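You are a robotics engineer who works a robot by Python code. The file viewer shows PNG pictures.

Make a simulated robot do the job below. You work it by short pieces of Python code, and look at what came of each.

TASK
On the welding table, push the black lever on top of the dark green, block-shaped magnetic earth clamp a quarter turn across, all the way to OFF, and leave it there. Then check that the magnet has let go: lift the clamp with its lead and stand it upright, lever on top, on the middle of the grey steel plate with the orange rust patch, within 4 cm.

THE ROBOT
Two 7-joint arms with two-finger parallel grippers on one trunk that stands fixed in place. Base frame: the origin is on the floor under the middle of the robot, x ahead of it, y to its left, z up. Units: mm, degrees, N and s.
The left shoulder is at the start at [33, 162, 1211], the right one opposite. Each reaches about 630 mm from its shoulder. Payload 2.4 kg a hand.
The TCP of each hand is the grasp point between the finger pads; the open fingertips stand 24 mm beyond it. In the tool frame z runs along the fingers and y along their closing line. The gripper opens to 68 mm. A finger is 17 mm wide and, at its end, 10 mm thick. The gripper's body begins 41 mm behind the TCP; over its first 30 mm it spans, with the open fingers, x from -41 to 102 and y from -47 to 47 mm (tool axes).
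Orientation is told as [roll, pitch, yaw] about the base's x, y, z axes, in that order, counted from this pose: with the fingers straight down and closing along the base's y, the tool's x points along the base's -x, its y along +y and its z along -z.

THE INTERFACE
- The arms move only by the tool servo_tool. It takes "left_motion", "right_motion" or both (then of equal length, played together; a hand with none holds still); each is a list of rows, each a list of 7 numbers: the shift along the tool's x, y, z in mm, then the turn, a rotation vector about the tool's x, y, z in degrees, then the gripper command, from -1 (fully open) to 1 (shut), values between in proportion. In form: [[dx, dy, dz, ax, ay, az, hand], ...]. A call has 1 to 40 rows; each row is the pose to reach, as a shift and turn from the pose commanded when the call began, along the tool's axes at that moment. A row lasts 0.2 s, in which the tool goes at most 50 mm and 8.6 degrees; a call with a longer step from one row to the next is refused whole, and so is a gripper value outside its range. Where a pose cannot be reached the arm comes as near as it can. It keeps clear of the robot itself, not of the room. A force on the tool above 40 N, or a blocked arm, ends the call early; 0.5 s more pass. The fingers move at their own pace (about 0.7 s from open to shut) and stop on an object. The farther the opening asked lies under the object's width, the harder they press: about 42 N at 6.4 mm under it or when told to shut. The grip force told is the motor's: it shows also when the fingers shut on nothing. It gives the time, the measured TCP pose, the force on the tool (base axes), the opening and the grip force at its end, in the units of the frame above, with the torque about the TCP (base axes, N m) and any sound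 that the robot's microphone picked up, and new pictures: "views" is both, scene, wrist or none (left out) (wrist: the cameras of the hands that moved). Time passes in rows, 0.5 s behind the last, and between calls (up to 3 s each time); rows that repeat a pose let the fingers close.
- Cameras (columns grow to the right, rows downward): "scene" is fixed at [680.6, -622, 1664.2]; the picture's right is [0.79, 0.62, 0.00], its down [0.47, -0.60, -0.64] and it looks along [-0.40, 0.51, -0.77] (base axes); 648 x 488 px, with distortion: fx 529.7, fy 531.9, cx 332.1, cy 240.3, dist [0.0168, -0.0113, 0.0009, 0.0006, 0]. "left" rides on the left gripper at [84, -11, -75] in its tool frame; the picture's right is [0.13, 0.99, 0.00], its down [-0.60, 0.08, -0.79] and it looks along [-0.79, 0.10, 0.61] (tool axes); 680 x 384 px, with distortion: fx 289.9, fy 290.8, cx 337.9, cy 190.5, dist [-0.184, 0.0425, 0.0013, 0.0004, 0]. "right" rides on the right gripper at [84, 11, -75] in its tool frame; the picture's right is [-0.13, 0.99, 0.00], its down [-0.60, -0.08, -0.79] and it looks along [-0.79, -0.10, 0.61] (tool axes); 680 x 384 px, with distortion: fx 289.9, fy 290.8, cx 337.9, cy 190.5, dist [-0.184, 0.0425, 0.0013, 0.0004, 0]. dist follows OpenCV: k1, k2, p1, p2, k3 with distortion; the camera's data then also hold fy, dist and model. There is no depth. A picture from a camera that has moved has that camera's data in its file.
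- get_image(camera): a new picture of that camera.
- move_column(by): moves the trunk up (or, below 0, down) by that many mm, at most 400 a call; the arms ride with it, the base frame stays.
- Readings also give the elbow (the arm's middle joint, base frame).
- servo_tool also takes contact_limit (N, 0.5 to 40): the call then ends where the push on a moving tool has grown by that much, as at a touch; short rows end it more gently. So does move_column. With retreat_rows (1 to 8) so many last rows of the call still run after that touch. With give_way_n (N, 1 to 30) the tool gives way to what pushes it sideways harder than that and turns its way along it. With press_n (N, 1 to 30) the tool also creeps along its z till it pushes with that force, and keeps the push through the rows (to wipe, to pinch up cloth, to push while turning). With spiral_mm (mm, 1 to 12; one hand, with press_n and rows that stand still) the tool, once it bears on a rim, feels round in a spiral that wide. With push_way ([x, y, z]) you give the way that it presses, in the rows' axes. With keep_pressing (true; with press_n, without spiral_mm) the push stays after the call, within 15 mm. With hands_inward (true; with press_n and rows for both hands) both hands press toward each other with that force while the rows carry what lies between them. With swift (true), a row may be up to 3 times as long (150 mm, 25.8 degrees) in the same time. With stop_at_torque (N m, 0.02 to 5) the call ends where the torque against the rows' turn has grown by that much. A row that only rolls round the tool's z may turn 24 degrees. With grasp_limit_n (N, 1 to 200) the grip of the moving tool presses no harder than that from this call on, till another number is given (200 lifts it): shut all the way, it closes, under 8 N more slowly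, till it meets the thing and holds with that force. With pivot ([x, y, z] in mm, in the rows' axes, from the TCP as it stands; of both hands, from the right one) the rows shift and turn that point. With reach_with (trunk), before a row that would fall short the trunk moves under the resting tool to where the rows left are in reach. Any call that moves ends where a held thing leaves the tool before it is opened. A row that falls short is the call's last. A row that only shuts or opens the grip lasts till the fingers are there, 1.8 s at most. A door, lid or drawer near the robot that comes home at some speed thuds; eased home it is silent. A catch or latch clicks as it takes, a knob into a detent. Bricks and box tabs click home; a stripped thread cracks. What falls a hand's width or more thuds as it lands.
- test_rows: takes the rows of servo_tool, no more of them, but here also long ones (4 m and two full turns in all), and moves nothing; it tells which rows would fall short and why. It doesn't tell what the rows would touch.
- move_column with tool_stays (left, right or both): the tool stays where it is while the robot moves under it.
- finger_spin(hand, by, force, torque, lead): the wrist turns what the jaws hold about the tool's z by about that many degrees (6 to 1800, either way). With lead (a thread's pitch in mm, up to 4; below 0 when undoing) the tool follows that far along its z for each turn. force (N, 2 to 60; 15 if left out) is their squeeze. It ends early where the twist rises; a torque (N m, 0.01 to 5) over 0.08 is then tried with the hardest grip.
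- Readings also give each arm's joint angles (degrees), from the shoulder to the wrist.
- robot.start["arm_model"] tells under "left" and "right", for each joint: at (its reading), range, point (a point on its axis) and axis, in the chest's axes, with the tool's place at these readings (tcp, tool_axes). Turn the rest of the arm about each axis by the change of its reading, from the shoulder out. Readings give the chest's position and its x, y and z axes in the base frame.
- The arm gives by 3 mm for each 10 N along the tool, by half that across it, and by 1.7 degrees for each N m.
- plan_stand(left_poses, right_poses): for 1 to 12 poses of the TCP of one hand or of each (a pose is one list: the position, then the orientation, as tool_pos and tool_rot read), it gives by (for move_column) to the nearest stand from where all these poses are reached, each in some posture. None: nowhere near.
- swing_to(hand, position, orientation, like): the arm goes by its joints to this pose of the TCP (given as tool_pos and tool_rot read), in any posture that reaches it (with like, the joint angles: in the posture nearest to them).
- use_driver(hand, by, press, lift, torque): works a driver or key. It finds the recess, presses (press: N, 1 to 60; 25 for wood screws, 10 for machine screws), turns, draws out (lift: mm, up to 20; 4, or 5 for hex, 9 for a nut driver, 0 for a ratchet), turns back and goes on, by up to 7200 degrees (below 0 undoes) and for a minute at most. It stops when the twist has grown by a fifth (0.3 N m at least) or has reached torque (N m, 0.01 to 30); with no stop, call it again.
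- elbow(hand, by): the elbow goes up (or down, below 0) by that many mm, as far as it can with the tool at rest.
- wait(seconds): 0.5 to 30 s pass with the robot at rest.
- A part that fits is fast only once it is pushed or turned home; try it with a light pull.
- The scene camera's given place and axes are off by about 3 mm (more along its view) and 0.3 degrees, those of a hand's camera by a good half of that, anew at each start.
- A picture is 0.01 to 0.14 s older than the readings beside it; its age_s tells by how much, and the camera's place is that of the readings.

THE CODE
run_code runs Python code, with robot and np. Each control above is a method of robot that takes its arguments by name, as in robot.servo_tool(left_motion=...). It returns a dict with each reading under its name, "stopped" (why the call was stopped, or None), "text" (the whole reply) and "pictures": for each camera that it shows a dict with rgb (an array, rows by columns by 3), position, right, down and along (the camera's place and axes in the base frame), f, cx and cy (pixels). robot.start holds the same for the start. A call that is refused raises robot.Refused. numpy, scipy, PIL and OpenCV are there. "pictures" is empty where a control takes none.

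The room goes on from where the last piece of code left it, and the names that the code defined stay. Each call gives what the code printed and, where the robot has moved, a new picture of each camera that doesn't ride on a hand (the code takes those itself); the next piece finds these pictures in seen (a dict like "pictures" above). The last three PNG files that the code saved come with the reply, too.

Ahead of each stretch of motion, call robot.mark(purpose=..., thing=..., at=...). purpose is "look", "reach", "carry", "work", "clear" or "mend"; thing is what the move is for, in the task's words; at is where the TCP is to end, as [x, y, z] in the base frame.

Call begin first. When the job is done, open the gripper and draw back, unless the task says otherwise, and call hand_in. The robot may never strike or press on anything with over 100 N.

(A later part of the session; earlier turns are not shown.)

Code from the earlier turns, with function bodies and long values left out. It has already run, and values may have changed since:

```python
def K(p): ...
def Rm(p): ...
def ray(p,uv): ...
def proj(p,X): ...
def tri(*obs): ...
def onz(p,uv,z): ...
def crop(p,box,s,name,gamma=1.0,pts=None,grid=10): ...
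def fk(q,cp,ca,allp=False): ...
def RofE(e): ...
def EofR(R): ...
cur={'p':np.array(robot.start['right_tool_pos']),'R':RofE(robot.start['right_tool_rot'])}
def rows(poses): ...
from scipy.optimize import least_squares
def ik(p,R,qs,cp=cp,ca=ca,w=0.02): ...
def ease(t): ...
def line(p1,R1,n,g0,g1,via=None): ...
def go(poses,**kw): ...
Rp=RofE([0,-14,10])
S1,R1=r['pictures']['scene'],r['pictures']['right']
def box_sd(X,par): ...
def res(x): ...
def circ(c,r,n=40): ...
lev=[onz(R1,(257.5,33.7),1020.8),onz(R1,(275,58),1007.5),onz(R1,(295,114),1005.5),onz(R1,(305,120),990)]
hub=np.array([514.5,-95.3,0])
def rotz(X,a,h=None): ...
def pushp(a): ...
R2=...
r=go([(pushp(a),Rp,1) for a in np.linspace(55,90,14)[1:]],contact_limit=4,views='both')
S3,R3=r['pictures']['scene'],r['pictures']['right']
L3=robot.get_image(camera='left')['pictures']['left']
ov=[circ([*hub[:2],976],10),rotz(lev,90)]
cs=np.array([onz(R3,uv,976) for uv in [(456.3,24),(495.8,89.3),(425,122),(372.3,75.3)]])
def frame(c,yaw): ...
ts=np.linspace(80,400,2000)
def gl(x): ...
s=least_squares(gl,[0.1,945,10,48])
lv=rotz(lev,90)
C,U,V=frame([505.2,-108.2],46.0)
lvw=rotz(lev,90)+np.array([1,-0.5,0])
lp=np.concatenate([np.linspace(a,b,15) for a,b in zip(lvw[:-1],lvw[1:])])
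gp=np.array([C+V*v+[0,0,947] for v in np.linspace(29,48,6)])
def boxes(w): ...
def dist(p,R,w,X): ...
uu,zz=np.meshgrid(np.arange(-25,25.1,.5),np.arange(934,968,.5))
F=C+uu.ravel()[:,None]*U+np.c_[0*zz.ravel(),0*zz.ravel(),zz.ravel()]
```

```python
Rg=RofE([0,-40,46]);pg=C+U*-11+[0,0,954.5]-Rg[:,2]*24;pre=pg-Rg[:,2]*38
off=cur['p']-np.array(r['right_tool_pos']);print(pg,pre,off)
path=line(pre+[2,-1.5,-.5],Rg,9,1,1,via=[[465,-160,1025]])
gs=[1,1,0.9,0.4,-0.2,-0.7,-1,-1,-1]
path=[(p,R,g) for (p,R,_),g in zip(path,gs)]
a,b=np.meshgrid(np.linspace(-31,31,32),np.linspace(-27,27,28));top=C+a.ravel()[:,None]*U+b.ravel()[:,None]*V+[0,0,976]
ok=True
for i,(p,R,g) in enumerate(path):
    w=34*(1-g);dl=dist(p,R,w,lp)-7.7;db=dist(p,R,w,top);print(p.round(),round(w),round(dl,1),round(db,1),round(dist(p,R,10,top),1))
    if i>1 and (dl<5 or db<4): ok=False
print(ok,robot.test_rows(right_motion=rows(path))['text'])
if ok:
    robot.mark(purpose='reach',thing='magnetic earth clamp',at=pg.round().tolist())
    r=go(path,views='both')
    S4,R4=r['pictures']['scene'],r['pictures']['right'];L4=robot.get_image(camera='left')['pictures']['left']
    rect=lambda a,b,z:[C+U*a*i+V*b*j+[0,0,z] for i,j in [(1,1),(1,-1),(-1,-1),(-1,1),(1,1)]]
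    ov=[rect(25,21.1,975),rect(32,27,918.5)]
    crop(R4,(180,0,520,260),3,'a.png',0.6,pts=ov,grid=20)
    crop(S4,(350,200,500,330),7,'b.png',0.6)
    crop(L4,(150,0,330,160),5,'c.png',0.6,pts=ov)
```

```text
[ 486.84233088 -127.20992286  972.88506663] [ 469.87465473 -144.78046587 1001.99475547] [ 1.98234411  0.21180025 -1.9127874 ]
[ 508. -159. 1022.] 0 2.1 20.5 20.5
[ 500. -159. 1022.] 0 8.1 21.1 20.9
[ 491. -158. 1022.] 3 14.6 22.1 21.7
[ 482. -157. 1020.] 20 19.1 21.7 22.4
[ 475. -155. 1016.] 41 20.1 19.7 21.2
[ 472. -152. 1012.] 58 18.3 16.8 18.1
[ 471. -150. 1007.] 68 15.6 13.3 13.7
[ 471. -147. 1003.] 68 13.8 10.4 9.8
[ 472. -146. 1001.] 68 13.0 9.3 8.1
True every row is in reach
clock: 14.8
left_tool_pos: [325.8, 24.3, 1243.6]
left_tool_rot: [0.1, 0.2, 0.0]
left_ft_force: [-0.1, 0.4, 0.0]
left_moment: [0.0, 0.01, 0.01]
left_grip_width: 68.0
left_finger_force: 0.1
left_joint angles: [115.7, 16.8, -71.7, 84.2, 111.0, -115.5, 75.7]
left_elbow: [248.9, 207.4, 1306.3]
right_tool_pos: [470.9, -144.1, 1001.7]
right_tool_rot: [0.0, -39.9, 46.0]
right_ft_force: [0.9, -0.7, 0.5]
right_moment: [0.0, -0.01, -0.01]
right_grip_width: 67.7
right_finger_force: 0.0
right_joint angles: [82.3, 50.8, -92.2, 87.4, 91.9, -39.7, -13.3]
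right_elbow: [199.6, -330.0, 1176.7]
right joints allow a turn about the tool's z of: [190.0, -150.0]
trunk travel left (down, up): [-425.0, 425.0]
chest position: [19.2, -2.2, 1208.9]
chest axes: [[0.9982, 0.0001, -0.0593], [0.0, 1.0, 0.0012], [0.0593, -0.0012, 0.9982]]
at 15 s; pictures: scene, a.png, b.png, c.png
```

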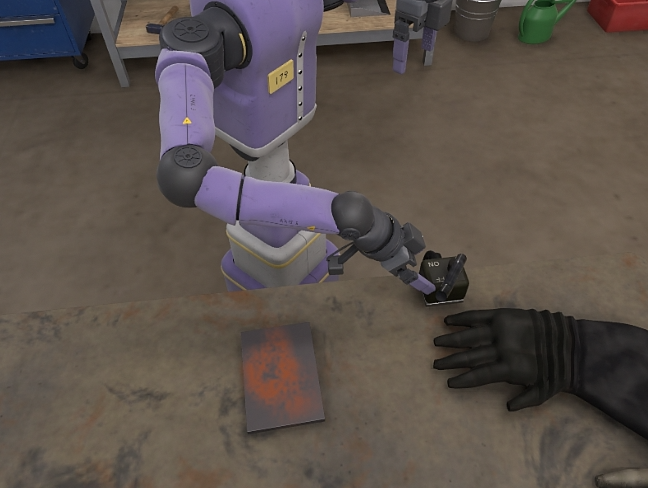

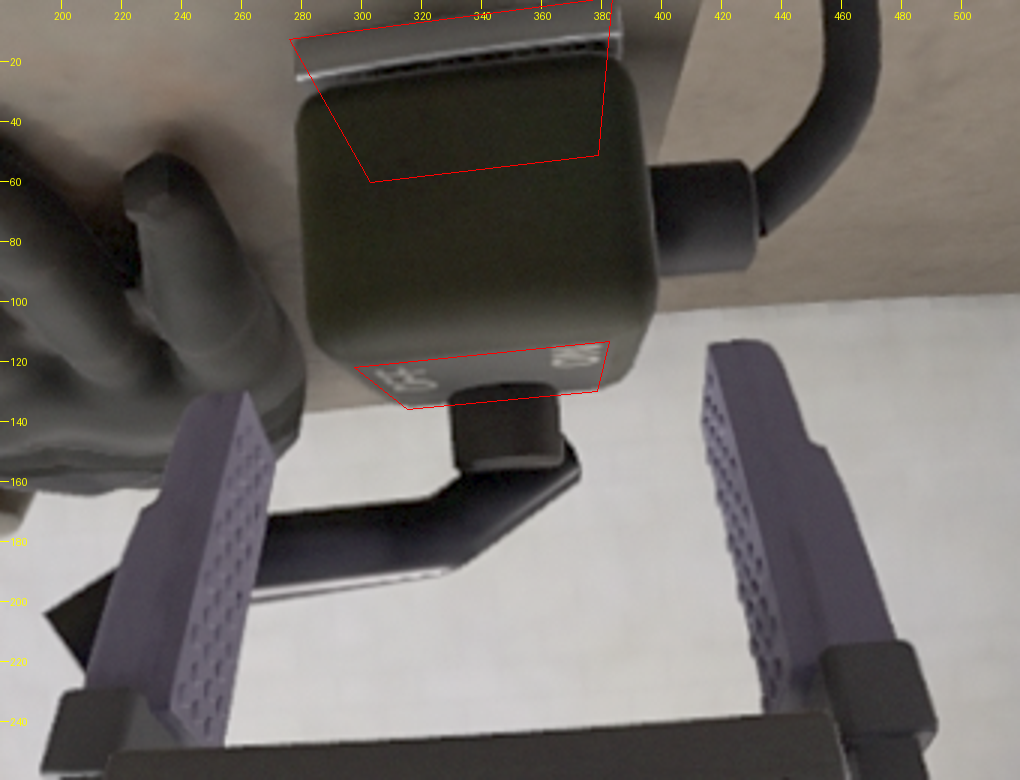

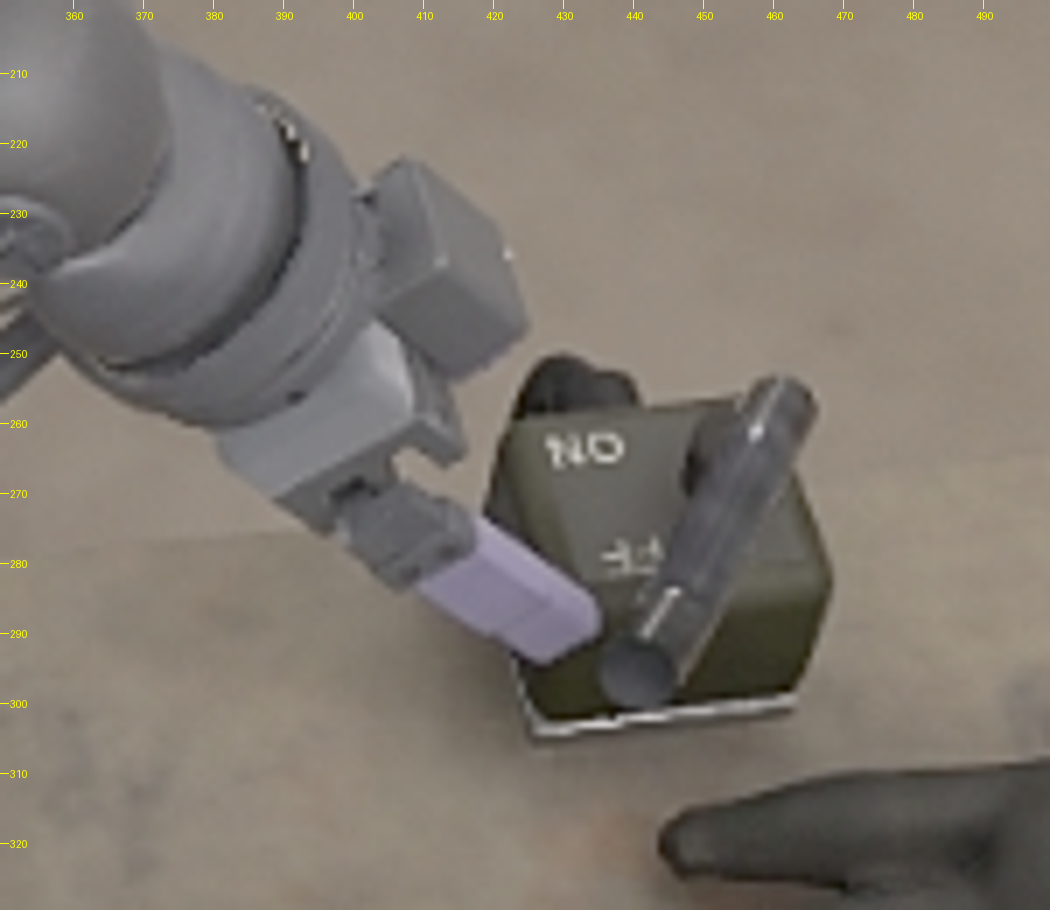

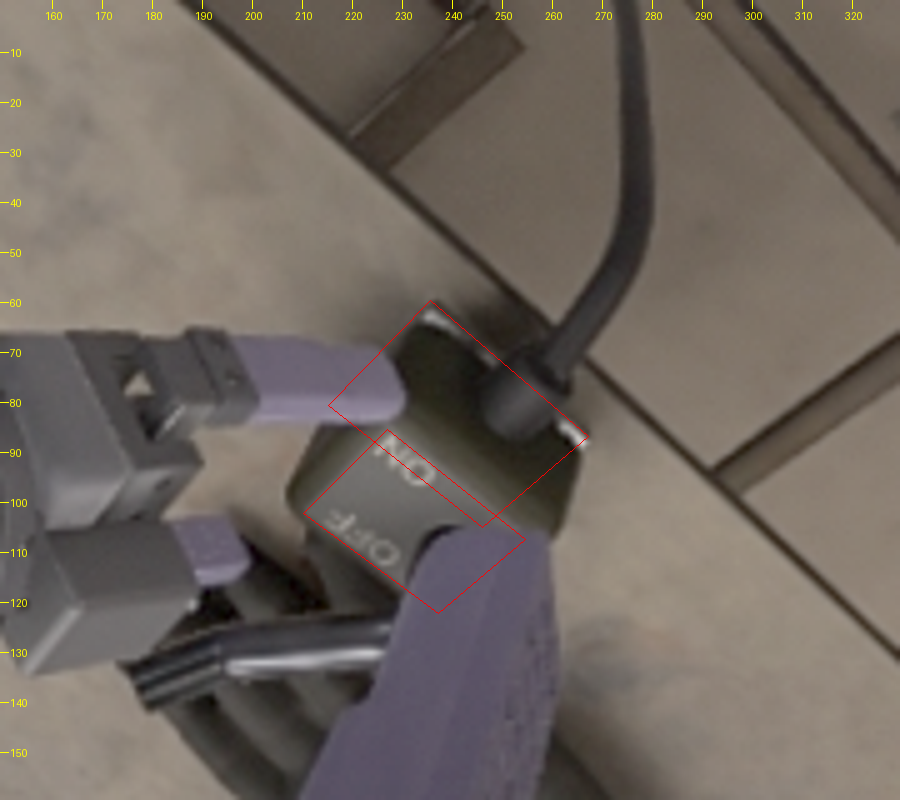

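```python
off=cur['p']-np.array(r['right_tool_pos'])
tgt=pg+V*0.4+off
robot.mark(purpose='reach',thing='magnetic earth clamp',at=pg.round().tolist())
r=go(line(tgt,Rg,5,-1,-1),contact_limit=4)
if not r['stopped']:
    r=go([(tgt,Rg,1)],views='both')
    S5,R5=r['pictures']['scene'],r['pictures']['right'];L5=robot.get_image(camera='left')['pictures']['left']
    crop(R5,(140,0,560,300),3,'a.png',0.6,grid=20)
    crop(S5,(350,200,500,330),7,'b.png',0.6)
    crop(L5,(150,0,330,160),5,'c.png',0.6)
```

```text
clock: 16.9
left_tool_pos: [325.9, 24.4, 1243.6]
left_tool_rot: [0.1, 0.2, 0.0]
left_ft_force: [-0.7, -0.8, -0.4]
left_moment: [0.01, -0.01, -0.01]
left_grip_width: 68.0
left_finger_force: 0.1
left_joint angles: [115.7, 16.7, -71.7, 84.2, 111.0, -115.5, 75.8]
left_elbow: [248.9, 207.4, 1306.3]
right_tool_pos: [486.0, -126.7, 973.5]
right_tool_rot: [0.0, -39.9, 46.0]
right_ft_force: [0.2, -0.3, -0.4]
right_moment: [0.03, -0.03, 0.02]
right_grip_width: 67.7
right_finger_force: 0.0
right_joint angles: [78.5, 43.5, -91.9, 78.5, 92.0, -36.9, -15.9]
right_elbow: [220.3, -306.2, 1161.3]
right joints allow a turn about the tool's z of: [190.0, -150.0]
trunk travel left (down, up): [-425.0, 425.0]
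chest position: [19.4, -1.9, 1208.9]
chest axes: [[0.9982, 0.0, -0.0595], [0.0, 1.0, 0.001], [0.0595, -0.001, 0.9982]]
clock: 17.9
left_tool_pos: [325.9, 24.3, 1243.6]
left_tool_rot: [0.1, 0.2, 0.0]
left_ft_force: [0.0, 0.6, 0.6]
left_mean force: [0.01, -0.02, 0.03]
left_moment: [-0.02, 0.05, 0.01]
left_grip_width: 68.0
left_finger_force: 0.0
left_joint angles: [115.7, 16.7, -71.7, 84.2, 111.0, -115.5, 75.9]
left_elbow: [248.9, 207.4, 1306.3]
right_tool_pos: [485.7, -127.1, 973.3]
right_tool_rot: [0.2, -39.9, 46.0]
right_ft_force: [0.5, 0.5, -0.3]
right_mean force: [0.34, 0.3, 0.0]
right_moment: [0.08, 0.0, 0.02]
right_grip_width: 59.9
right_finger_force: 42.1
right_joint angles: [78.4, 43.6, -91.8, 78.5, 92.3, -37.0, -16.2]
right_elbow: [220.3, -306.2, 1161.3]
right joints allow a turn about the tool's z of: [190.0, -150.0]
trunk travel left (down, up): [-425.0, 425.0]
chest position: [19.6, -1.9, 1208.9]
chest axes: [[0.9982, 0.0001, -0.0597], [0.0, 1.0, 0.001], [0.0597, -0.001, 0.9982]]
at 18 s; pictures: scene, a.png, b.png, c.png
```

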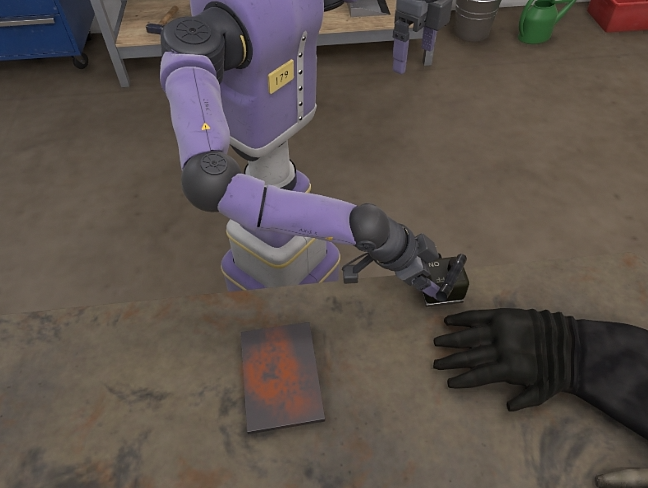

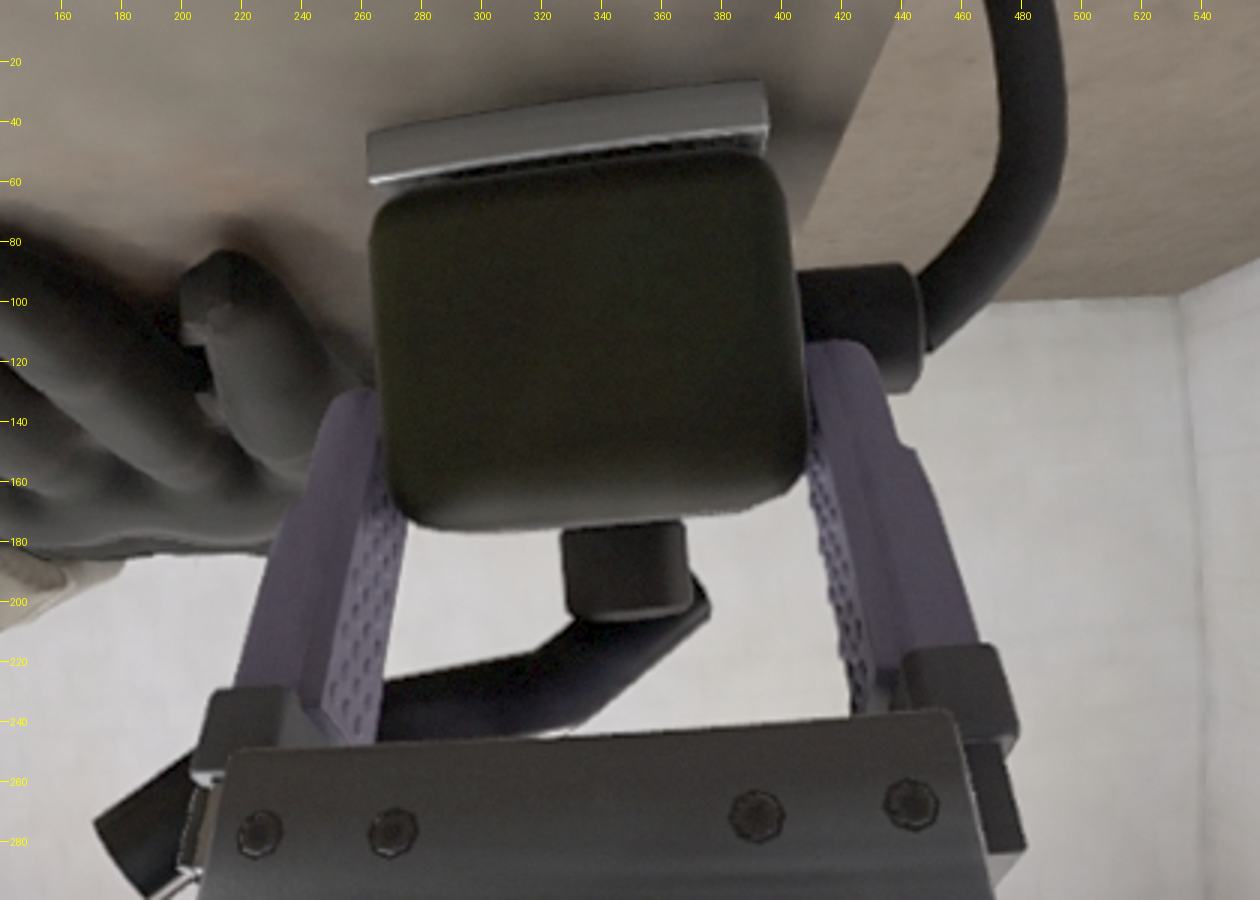

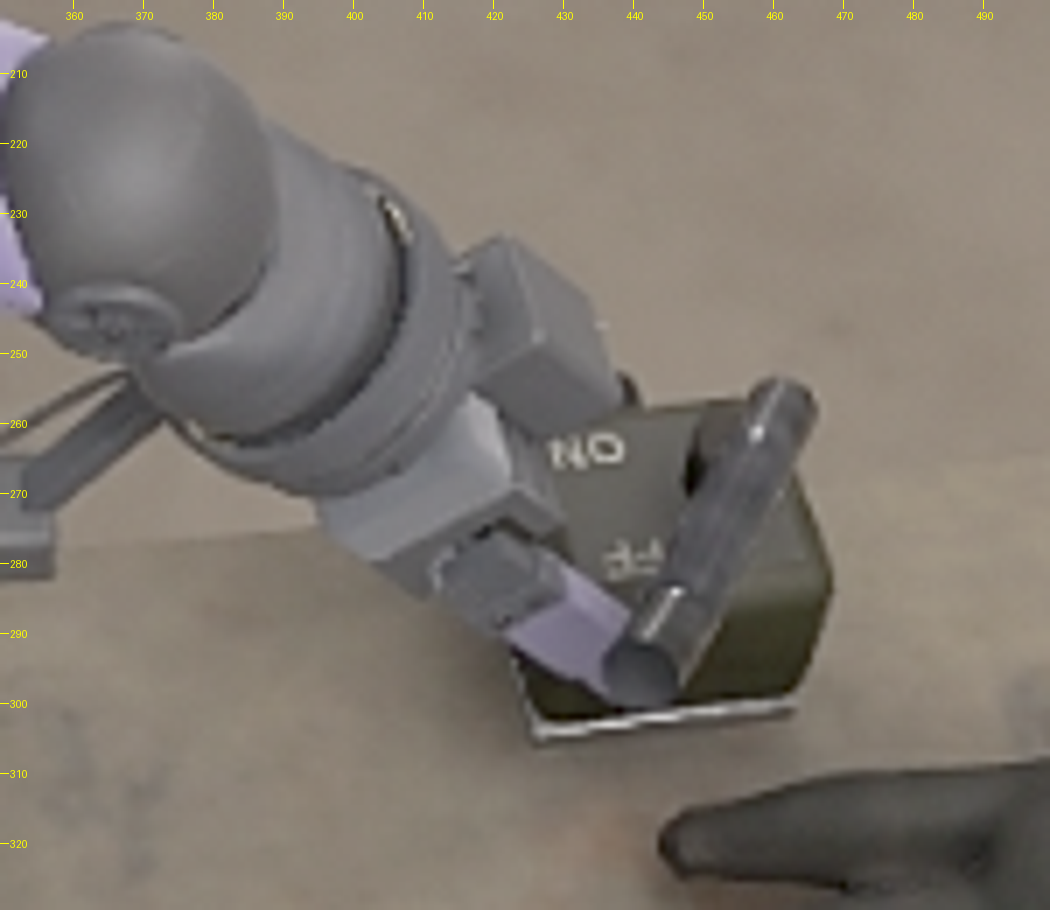

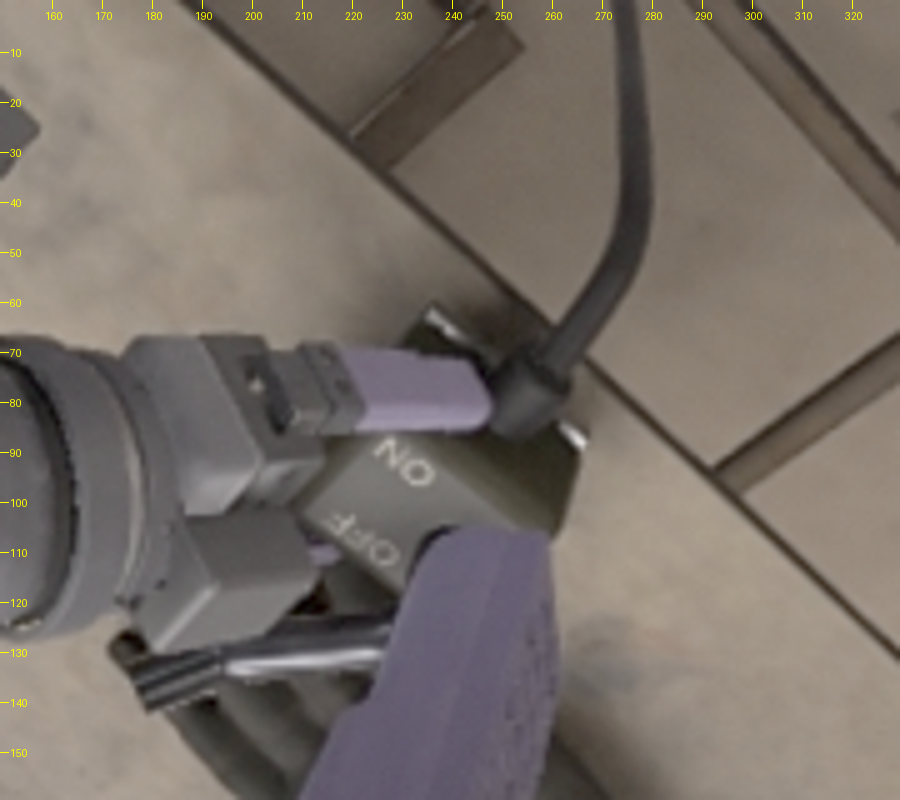

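```python
grip_cmd=cur['p'].copy();grip_meas=np.array(r['right_tool_pos'])
robot.mark(purpose='carry',thing='magnetic earth clamp',at=(grip_meas+[0,0,50]).round().tolist())
r=go([(grip_cmd+[0,0,z],Rg,1) for z in np.linspace(5,50,10)],contact_limit=25,views='both')
S6,R6=r['pictures']['scene'],r['pictures']['right'];L6=robot.get_image(camera='left')['pictures']['left']
crop(R6,(140,0,560,300),3,'a.png',0.6,grid=20)
crop(S6,(350,180,500,330),7,'b.png',0.6)
crop(L6,(120,0,330,180),5,'c.png',0.6)
```

```text
clock: 20.4
left_tool_pos: [326.0, 24.4, 1243.6]
left_tool_rot: [0.1, 0.2, 0.0]
left_ft_force: [-0.4, 0.1, -0.4]
left_moment: [0.0, 0.02, -0.01]
left_grip_width: 68.0
left_finger_force: 0.1
left_joint angles: [115.4, 17.1, -71.7, 85.1, 111.0, -115.2, 76.3]
left_elbow: [249.4, 209.7, 1307.6]
right_tool_pos: [486.6, -128.3, 1023.2]
right_tool_rot: [-0.1, -40.1, 46.1]
right_ft_force: [-0.6, -0.6, -9.4]
right_moment: [-0.32, 0.06, -0.01]
right_grip_width: 59.9
right_finger_force: 42.3
right_joint angles: [85.2, 46.1, -91.6, 83.4, 92.9, -42.4, -12.2]
right_elbow: [215.1, -316.4, 1185.7]
right joints allow a turn about the tool's z of: [190.0, -150.0]
trunk travel left (down, up): [-425.0, 425.0]
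chest position: [21.1, -0.9, 1212.6]
chest axes: [[0.9982, 0.0001, -0.0597], [0.0, 1.0, 0.0014], [0.0597, -0.0014, 0.9982]]
at 21 s; pictures: scene, a.png, b.png, c.png
```

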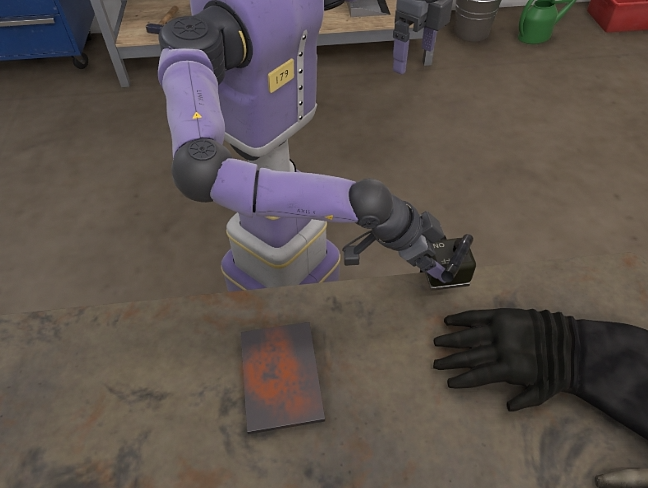

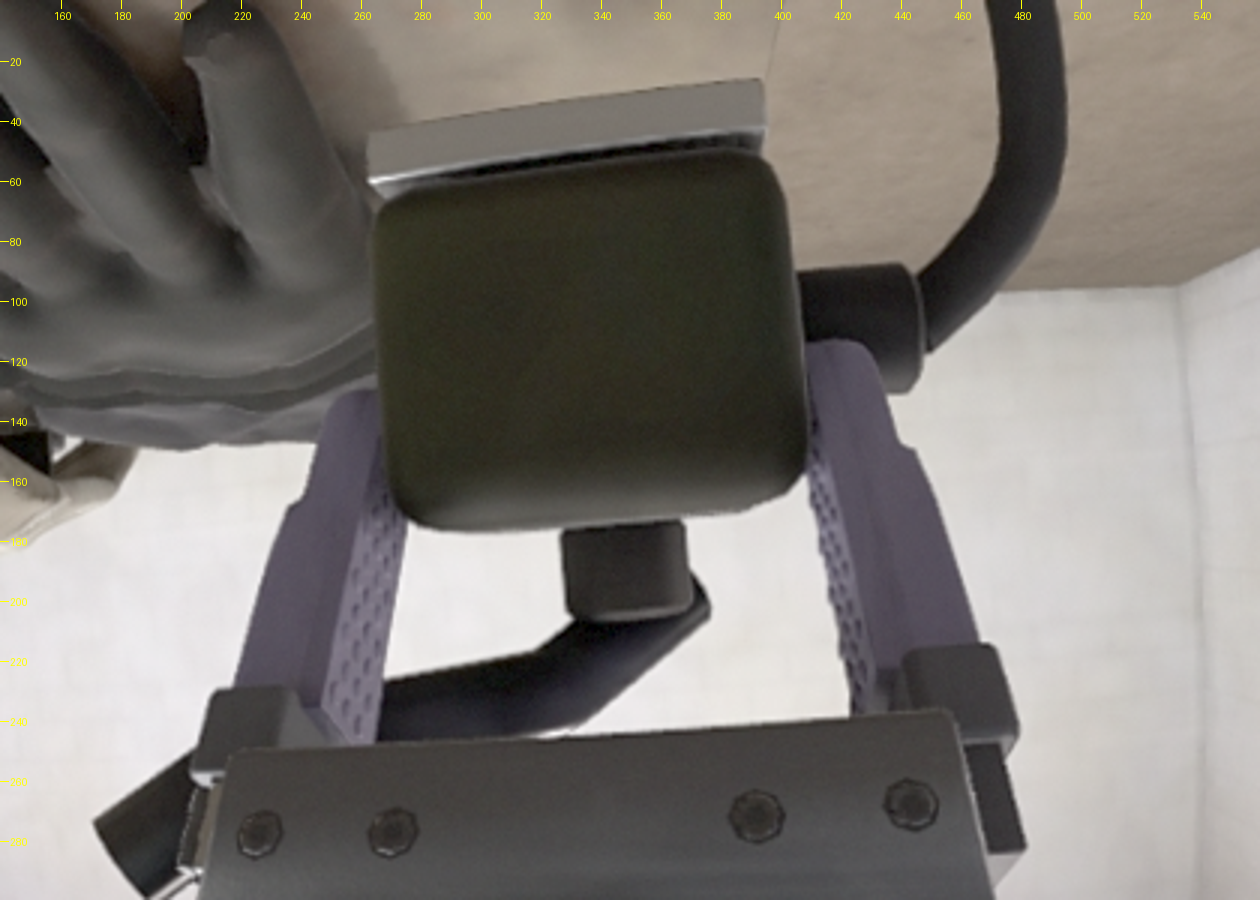

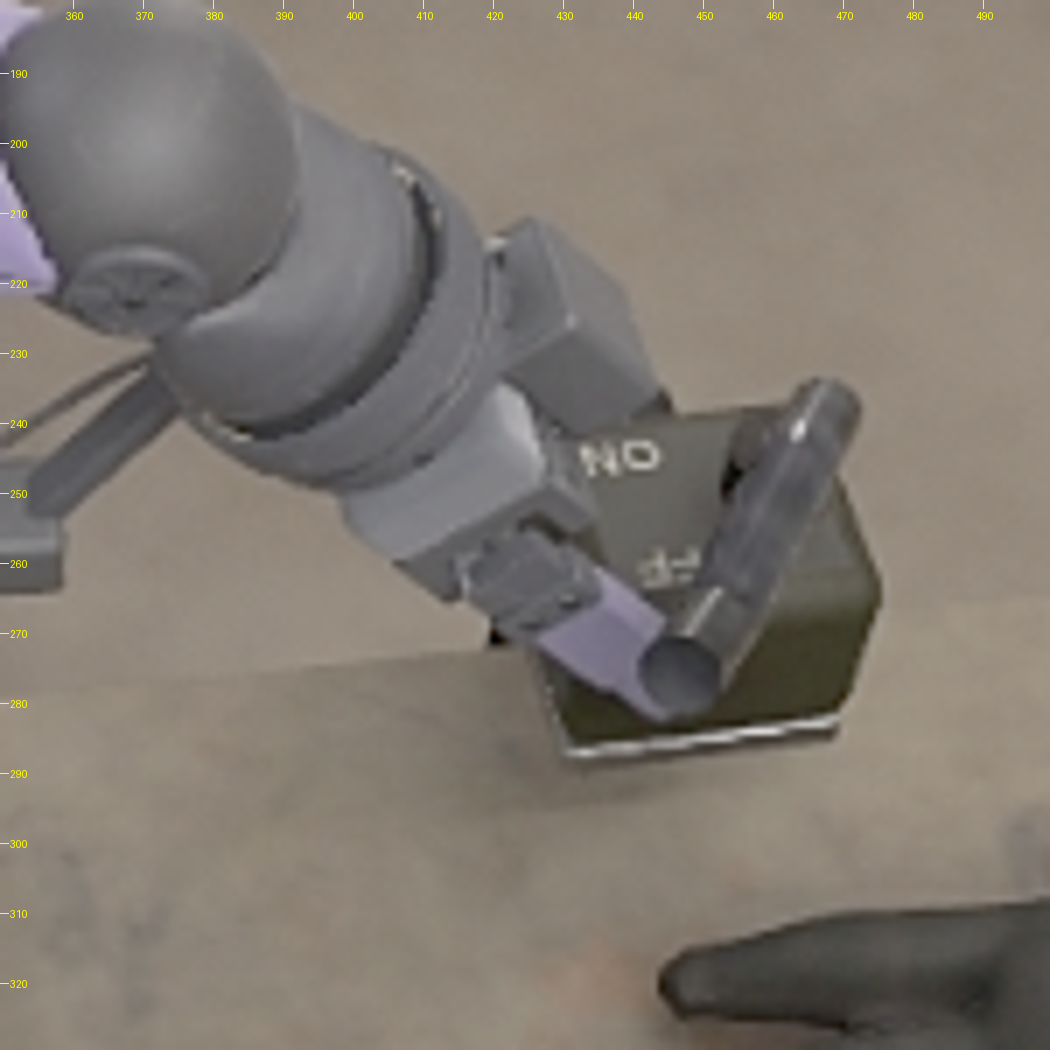

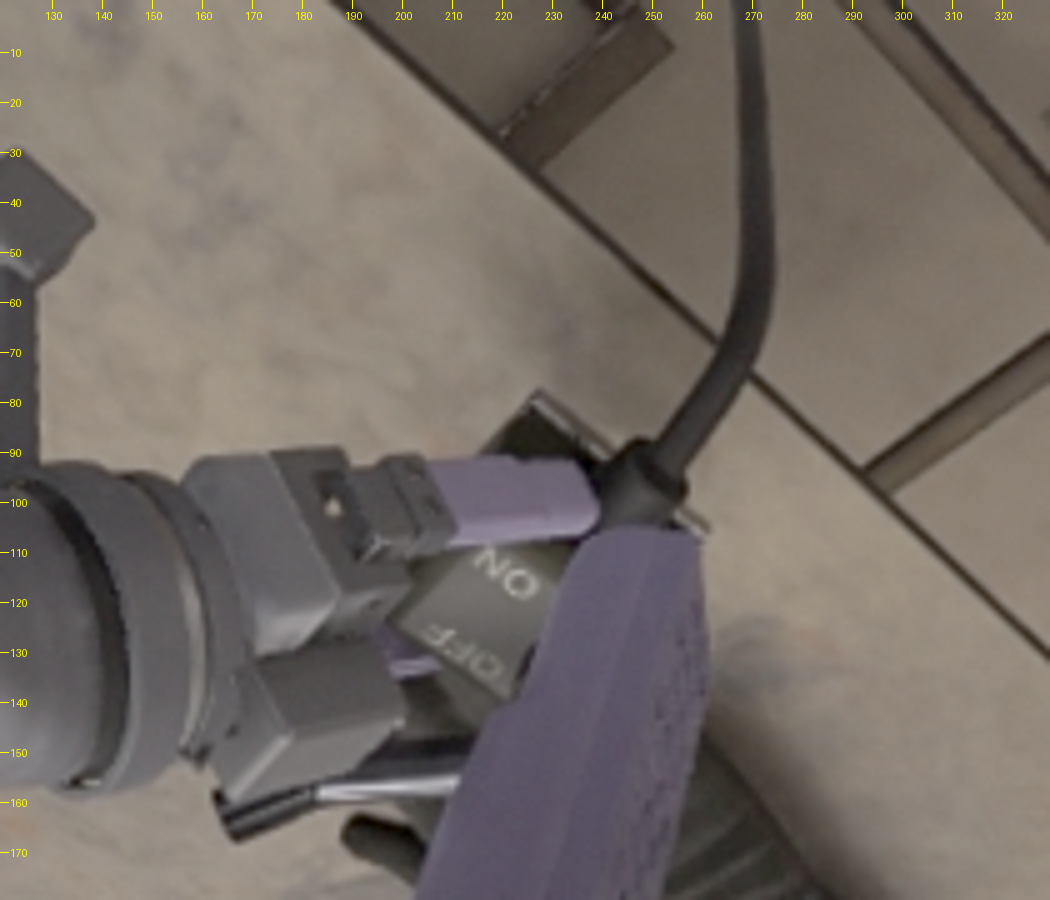

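```python
PC=np.array([395.0,-386.0,0])
rel=grip_meas-C; rel[2]=0
place=PC+rel+[0,0,grip_meas[2]+6]
over=place+[0,0,22]
path=line(over+[1,-1,0],Rg,22,1,1,via=[[400,-222,1030],[358,-385,1030]])
t=robot.test_rows(right_motion=rows(path))['text'];print(place,t)
if t.startswith('every'):
    robot.mark(purpose='carry',thing='magnetic earth clamp',at=place.round().tolist())
    r=go(path,views='both')
    S7,R7=r['pictures']['scene'],r['pictures']['right'];L7=robot.get_image(camera='left')['pictures']['left']
    pl=[[299.3,-371.2,924.5],[373,-292.9,924.5],[491.6,-399.8,924.5],[418.4,-479.7,924.5],[299.3,-371.2,924.5]]
    crop(R7,(0,0,680,384),2,'a.png',0.6,grid=20)
    crop(S7,(180,240,400,450),5,'b.png',0.6,pts=[pl,[[395,-386,924.5]]])
    crop(L7,(0,0,330,180),3,'c.png',0.6,grid=20)
```

```text
[ 375.5 -404.9  979.3] every row is in reach
clock: 25.5
left_tool_pos: [325.8, 24.2, 1243.6]
left_tool_rot: [0.1, 0.2, 0.0]
left_ft_force: [0.5, -0.2, 0.4]
left_moment: [0.03, 0.02, 0.04]
left_grip_width: 68.0
left_finger_force: 0.1
left_joint angles: [115.2, 17.2, -71.8, 84.7, 110.8, -115.2, 75.7]
left_elbow: [249.1, 205.9, 1307.4]
right_tool_pos: [374.2, -405.2, 1002.2]
right_tool_rot: [1.0, -40.4, 45.3]
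right_ft_force: [-2.1, 3.3, -7.5]
right_moment: [0.17, 0.26, -0.02]
right_grip_width: 59.9
right_finger_force: 42.2
right_joint angles: [69.0, 79.4, -80.8, 62.8, 134.1, -61.9, -78.9]
right_elbow: [99.7, -392.1, 1188.4]
right joints allow a turn about the tool's z of: [250.0, -90.0]
trunk travel left (down, up): [-425.0, 425.0]
chest position: [18.6, -4.0, 1211.3]
chest axes: [[0.9983, 0.0002, -0.058], [0.0, 1.0, 0.0022], [0.058, -0.0022, 0.9983]]
at 26 s; pictures: scene, a.png, b.png, c.png
```

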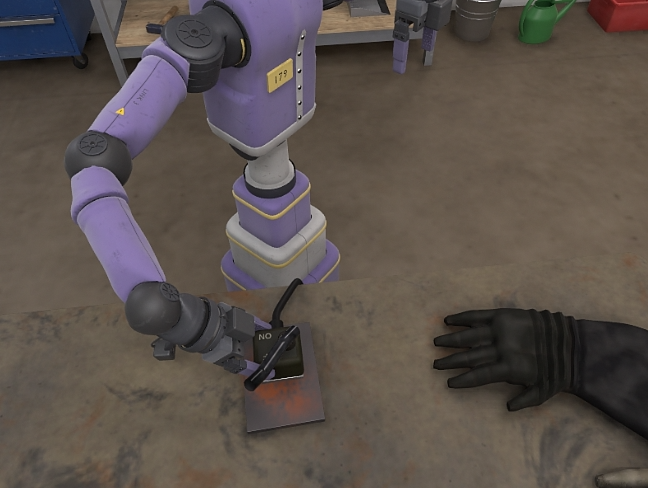

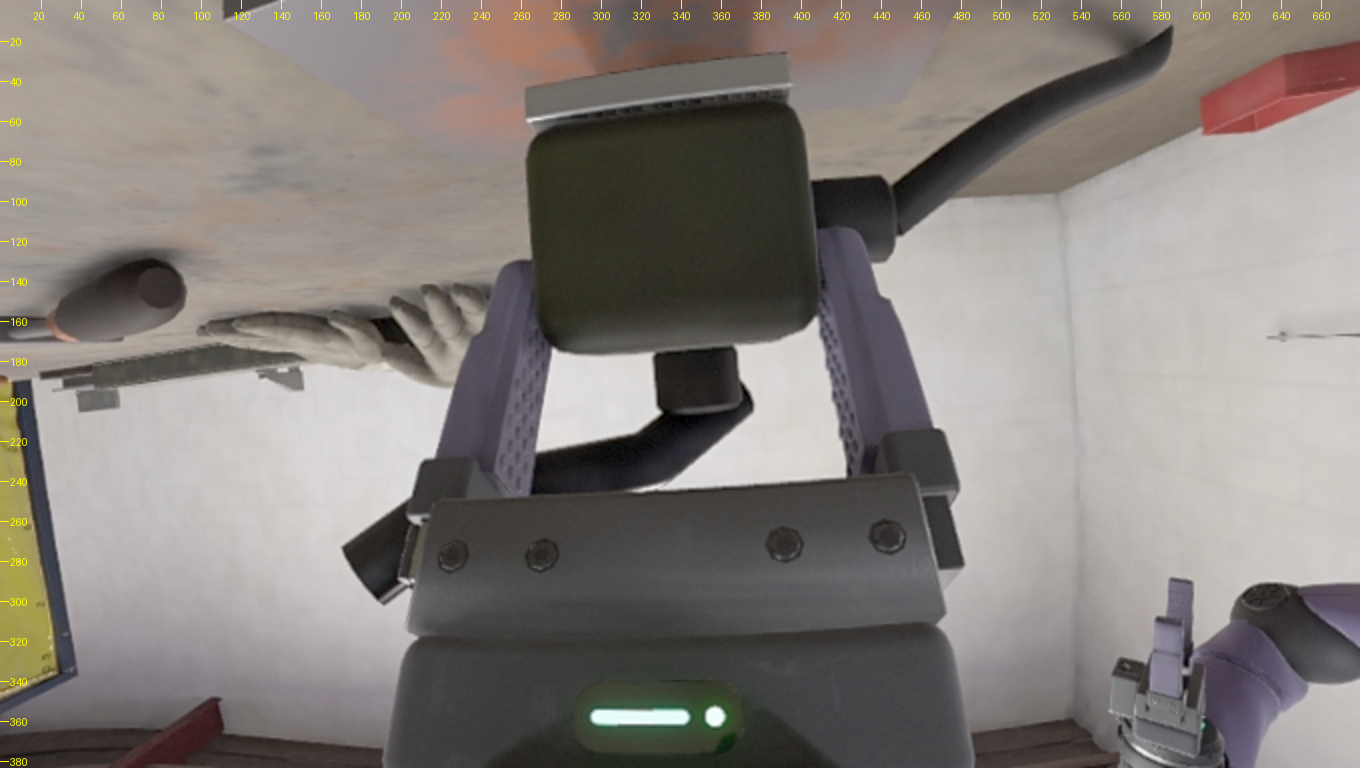

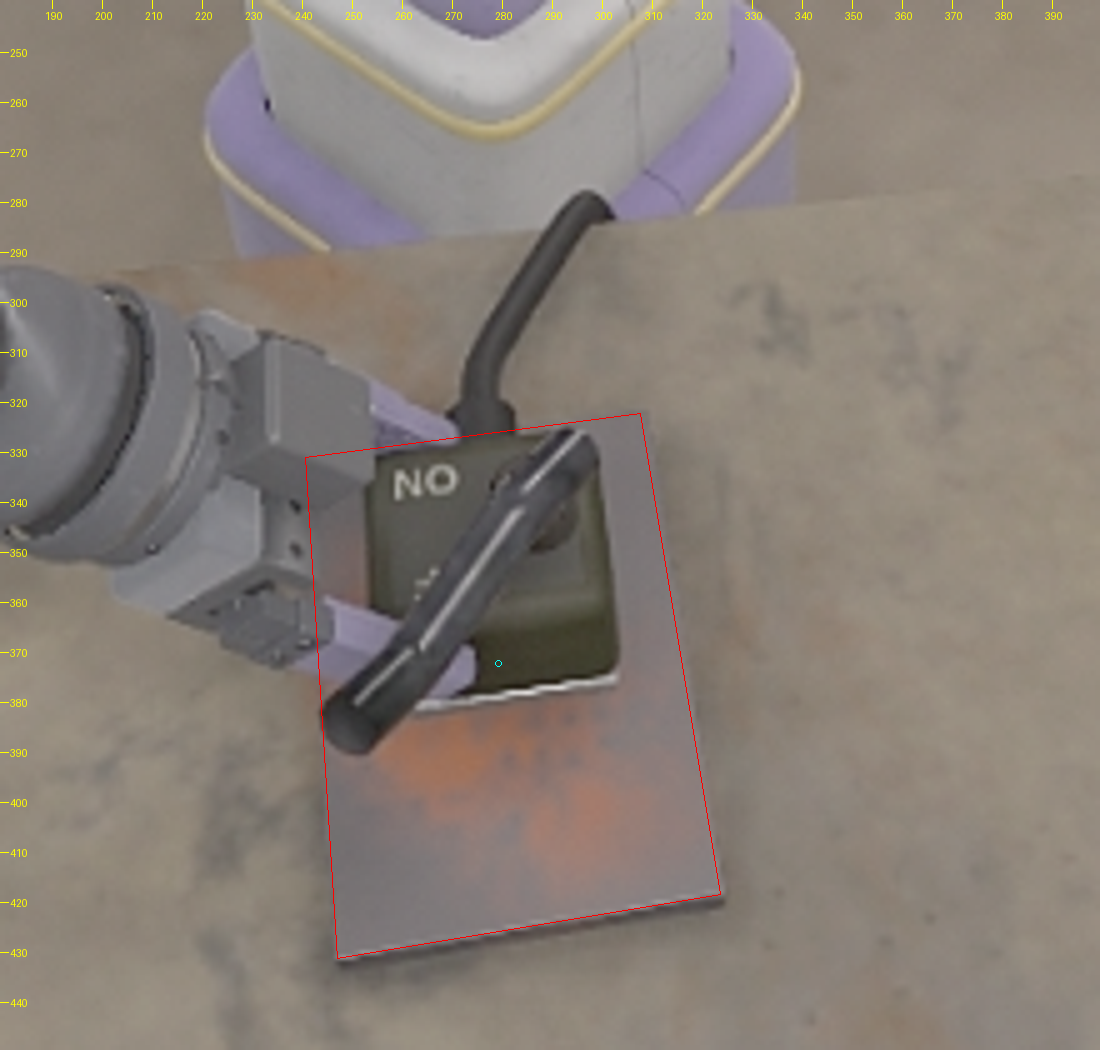

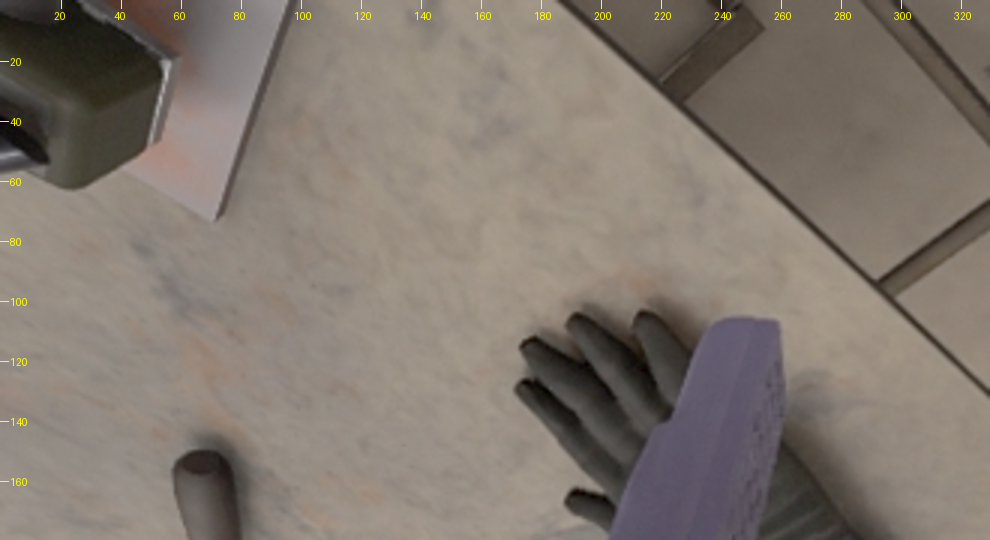

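```python
p0=cur['p'].copy()
robot.mark(purpose='carry',thing='magnetic earth clamp',at=place.round().tolist())
r=go([(p0-[0,0,z],Rg,1) for z in [5,10,14,17,19.5,21.5,23,24.5,26,27]],contact_limit=9,views='both')
S8,R8=r['pictures']['scene'],r['pictures']['right']
crop(R8,(0,0,680,384),2,'a.png',0.6,grid=20)
crop(S8,(180,240,400,450),5,'b.png',0.6,pts=[pl,[[395,-386,924.5]]])
```

```text
clock: 27.5
left_tool_pos: [325.8, 24.1, 1243.5]
left_tool_rot: [0.1, 0.2, 0.0]
left_ft_force: [0.5, 0.5, 0.5]
left_moment: [-0.02, -0.01, -0.03]
left_grip_width: 68.0
left_finger_force: 0.0
left_joint angles: [115.2, 17.2, -71.8, 84.6, 110.7, -115.2, 75.6]
left_elbow: [249.9, 206.0, 1307.1]
right_tool_pos: [374.1, -404.4, 982.8]
right_tool_rot: [0.8, -40.5, 45.4]
right_ft_force: [0.0, 0.1, -1.7]
right_moment: [0.02, 0.22, 0.01]
right_grip_width: 59.9
right_finger_force: 41.9
right_joint angles: [65.5, 77.5, -80.6, 60.0, 136.6, -60.2, -82.5]
right_elbow: [104.7, -389.7, 1181.4]
right joints allow a turn about the tool's z of: [260.0, -90.0]
trunk travel left (down, up): [-425.0, 424.0]
chest position: [18.1, -4.4, 1211.3]
chest axes: [[0.9983, 0.0002, -0.0576], [0.0, 1.0, 0.0026], [0.0576, -0.0026, 0.9983]]
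stopped in row 8 (right hand): the force on the tool changed by as much as was asked; the commanded pose now lies on the row's line, as far along as the tool got
at 28 s; pictures: scene, a.png, b.png
```

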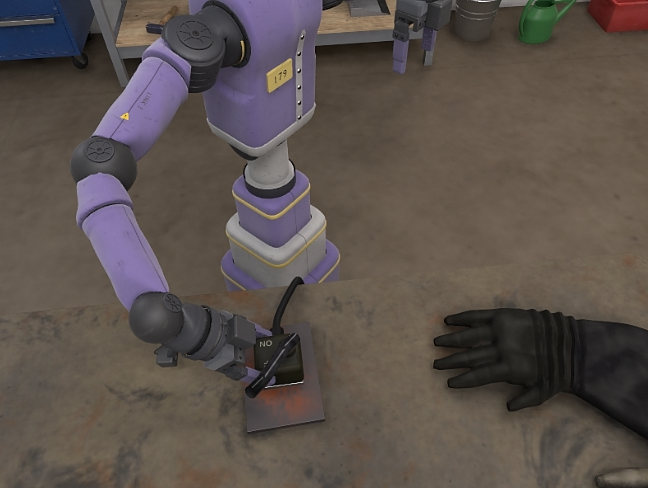

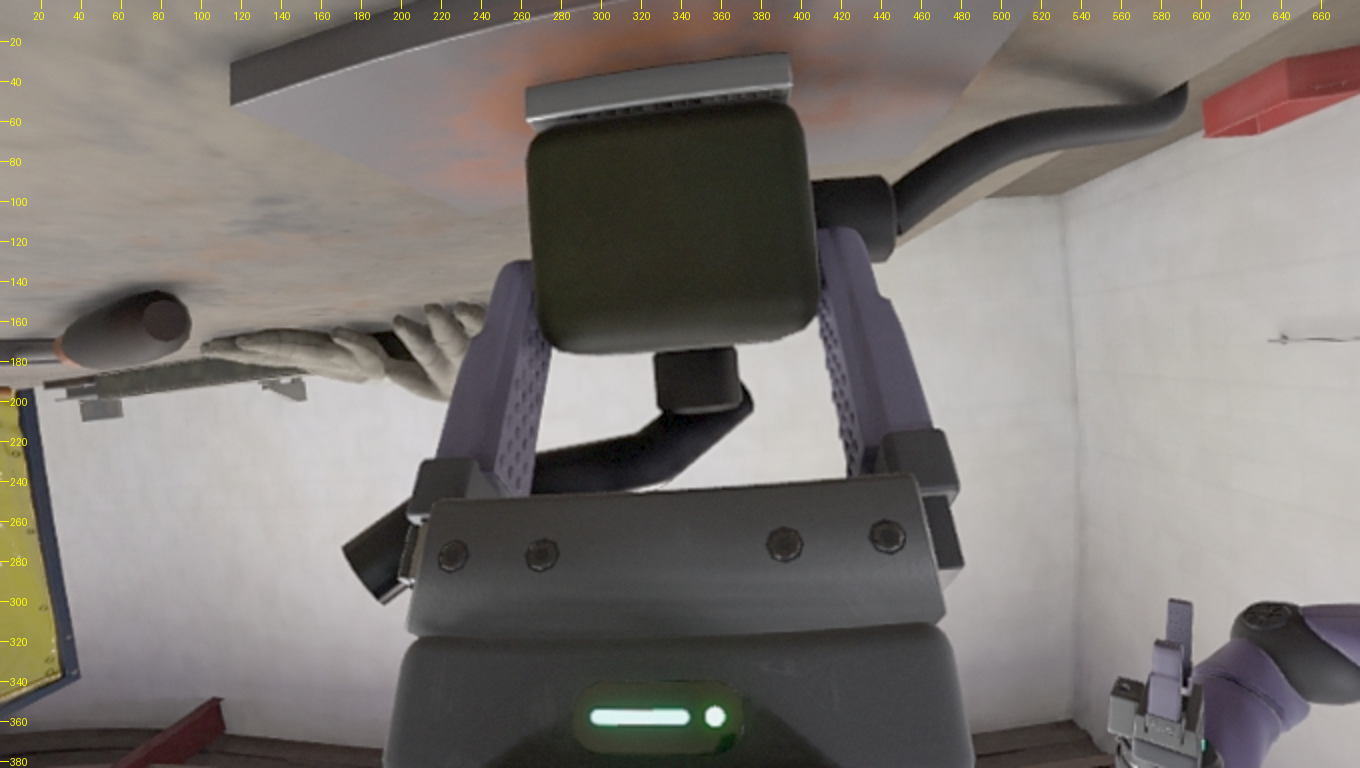

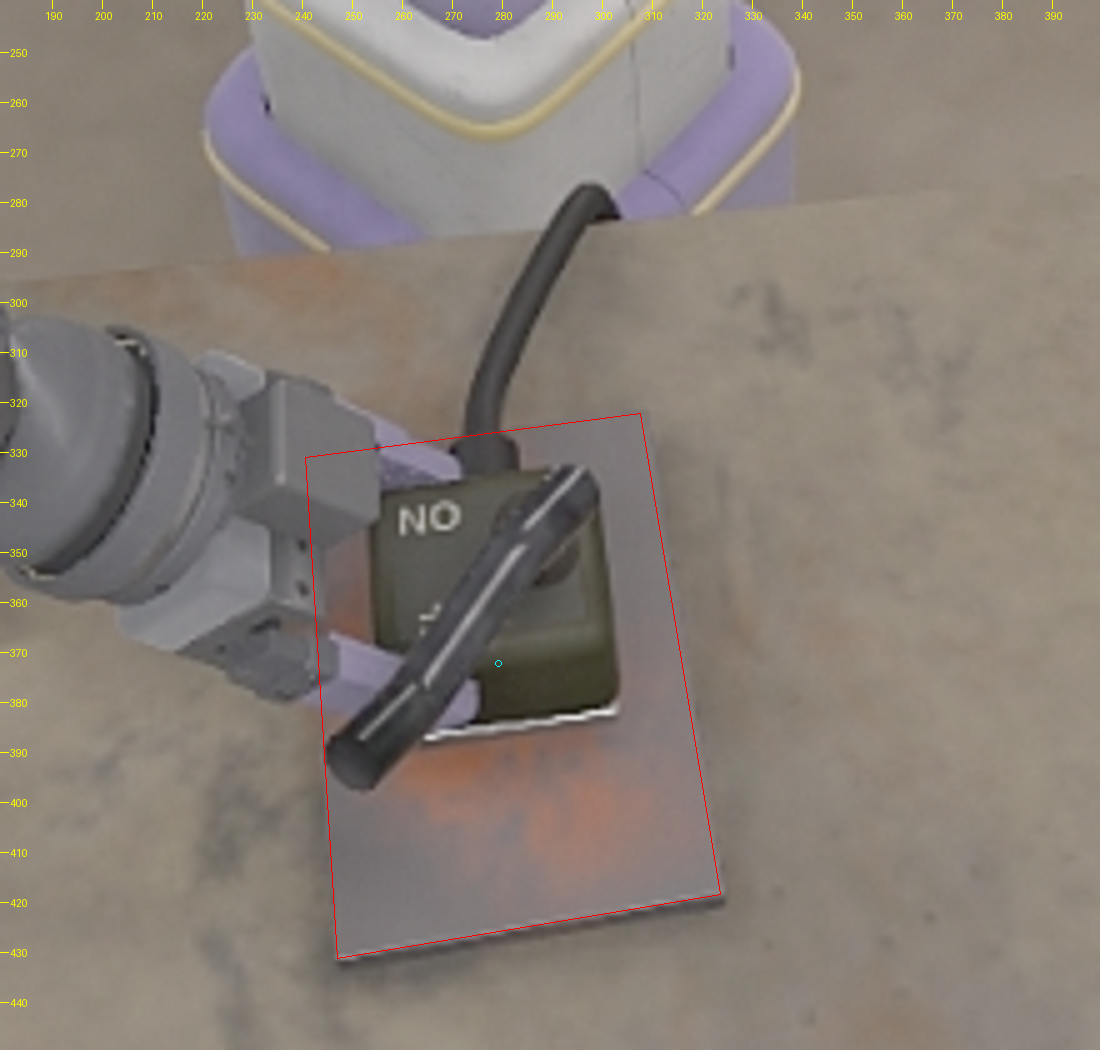

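```python
p0=cur['p'].copy();Rc=cur['R']
end=p0-Rc[:,2]*105+[0,0,25]
path=[(p0,Rc,-1)]+line(end,Rc,8,-1,-1,via=[p0-Rc[:,2]*45,p0-Rc[:,2]*90])
t=robot.test_rows(right_motion=rows(path))['text'];print(t)
if t.startswith('every'):
    robot.mark(purpose='clear',thing='magnetic earth clamp',at=end.round().tolist())
    r=go(path,views='both')
    S9,R9=r['pictures']['scene'],r['pictures']['right'];L9=robot.get_image(camera='left')['pictures']['left']
    crop(R9,(200,0,480,180),4,'a.png',0.6,grid=20)
    crop(S9,(220,300,350,450),7,'b.png',0.6,pts=[pl,[[395,-386,924.5]]])
```

```text
every row is in reach
clock: 30.0
left_tool_pos: [325.7, 24.2, 1243.6]
left_tool_rot: [0.1, 0.2, 0.0]
left_ft_force: [0.0, 0.2, -0.4]
left_moment: [-0.02, -0.03, 0.0]
left_grip_width: 68.0
left_finger_force: 0.1
left_joint angles: [115.1, 17.2, -71.9, 84.5, 110.7, -115.2, 75.5]
left_elbow: [249.9, 206.0, 1307.1]
right_tool_pos: [326.9, -451.2, 1088.3]
right_tool_rot: [-0.1, -39.9, 46.0]
right_ft_force: [0.4, 0.6, -1.0]
right_moment: [0.01, -0.02, 0.0]
right_grip_width: 67.8
right_finger_force: 0.0
right_joint angles: [76.0, 89.2, -70.8, 62.3, 127.1, -80.2, -75.8]
right_elbow: [63.4, -400.2, 1208.4]
right joints allow a turn about the tool's z of: [240.0, -90.0]
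trunk travel left (down, up): [-425.0, 424.0]
chest position: [17.8, -4.2, 1212.2]
chest axes: [[0.9984, 0.0001, -0.0572], [0.0, 1.0, 0.0026], [0.0572, -0.0026, 0.9984]]
at 30 s; pictures: scene, a.png, b.png
```

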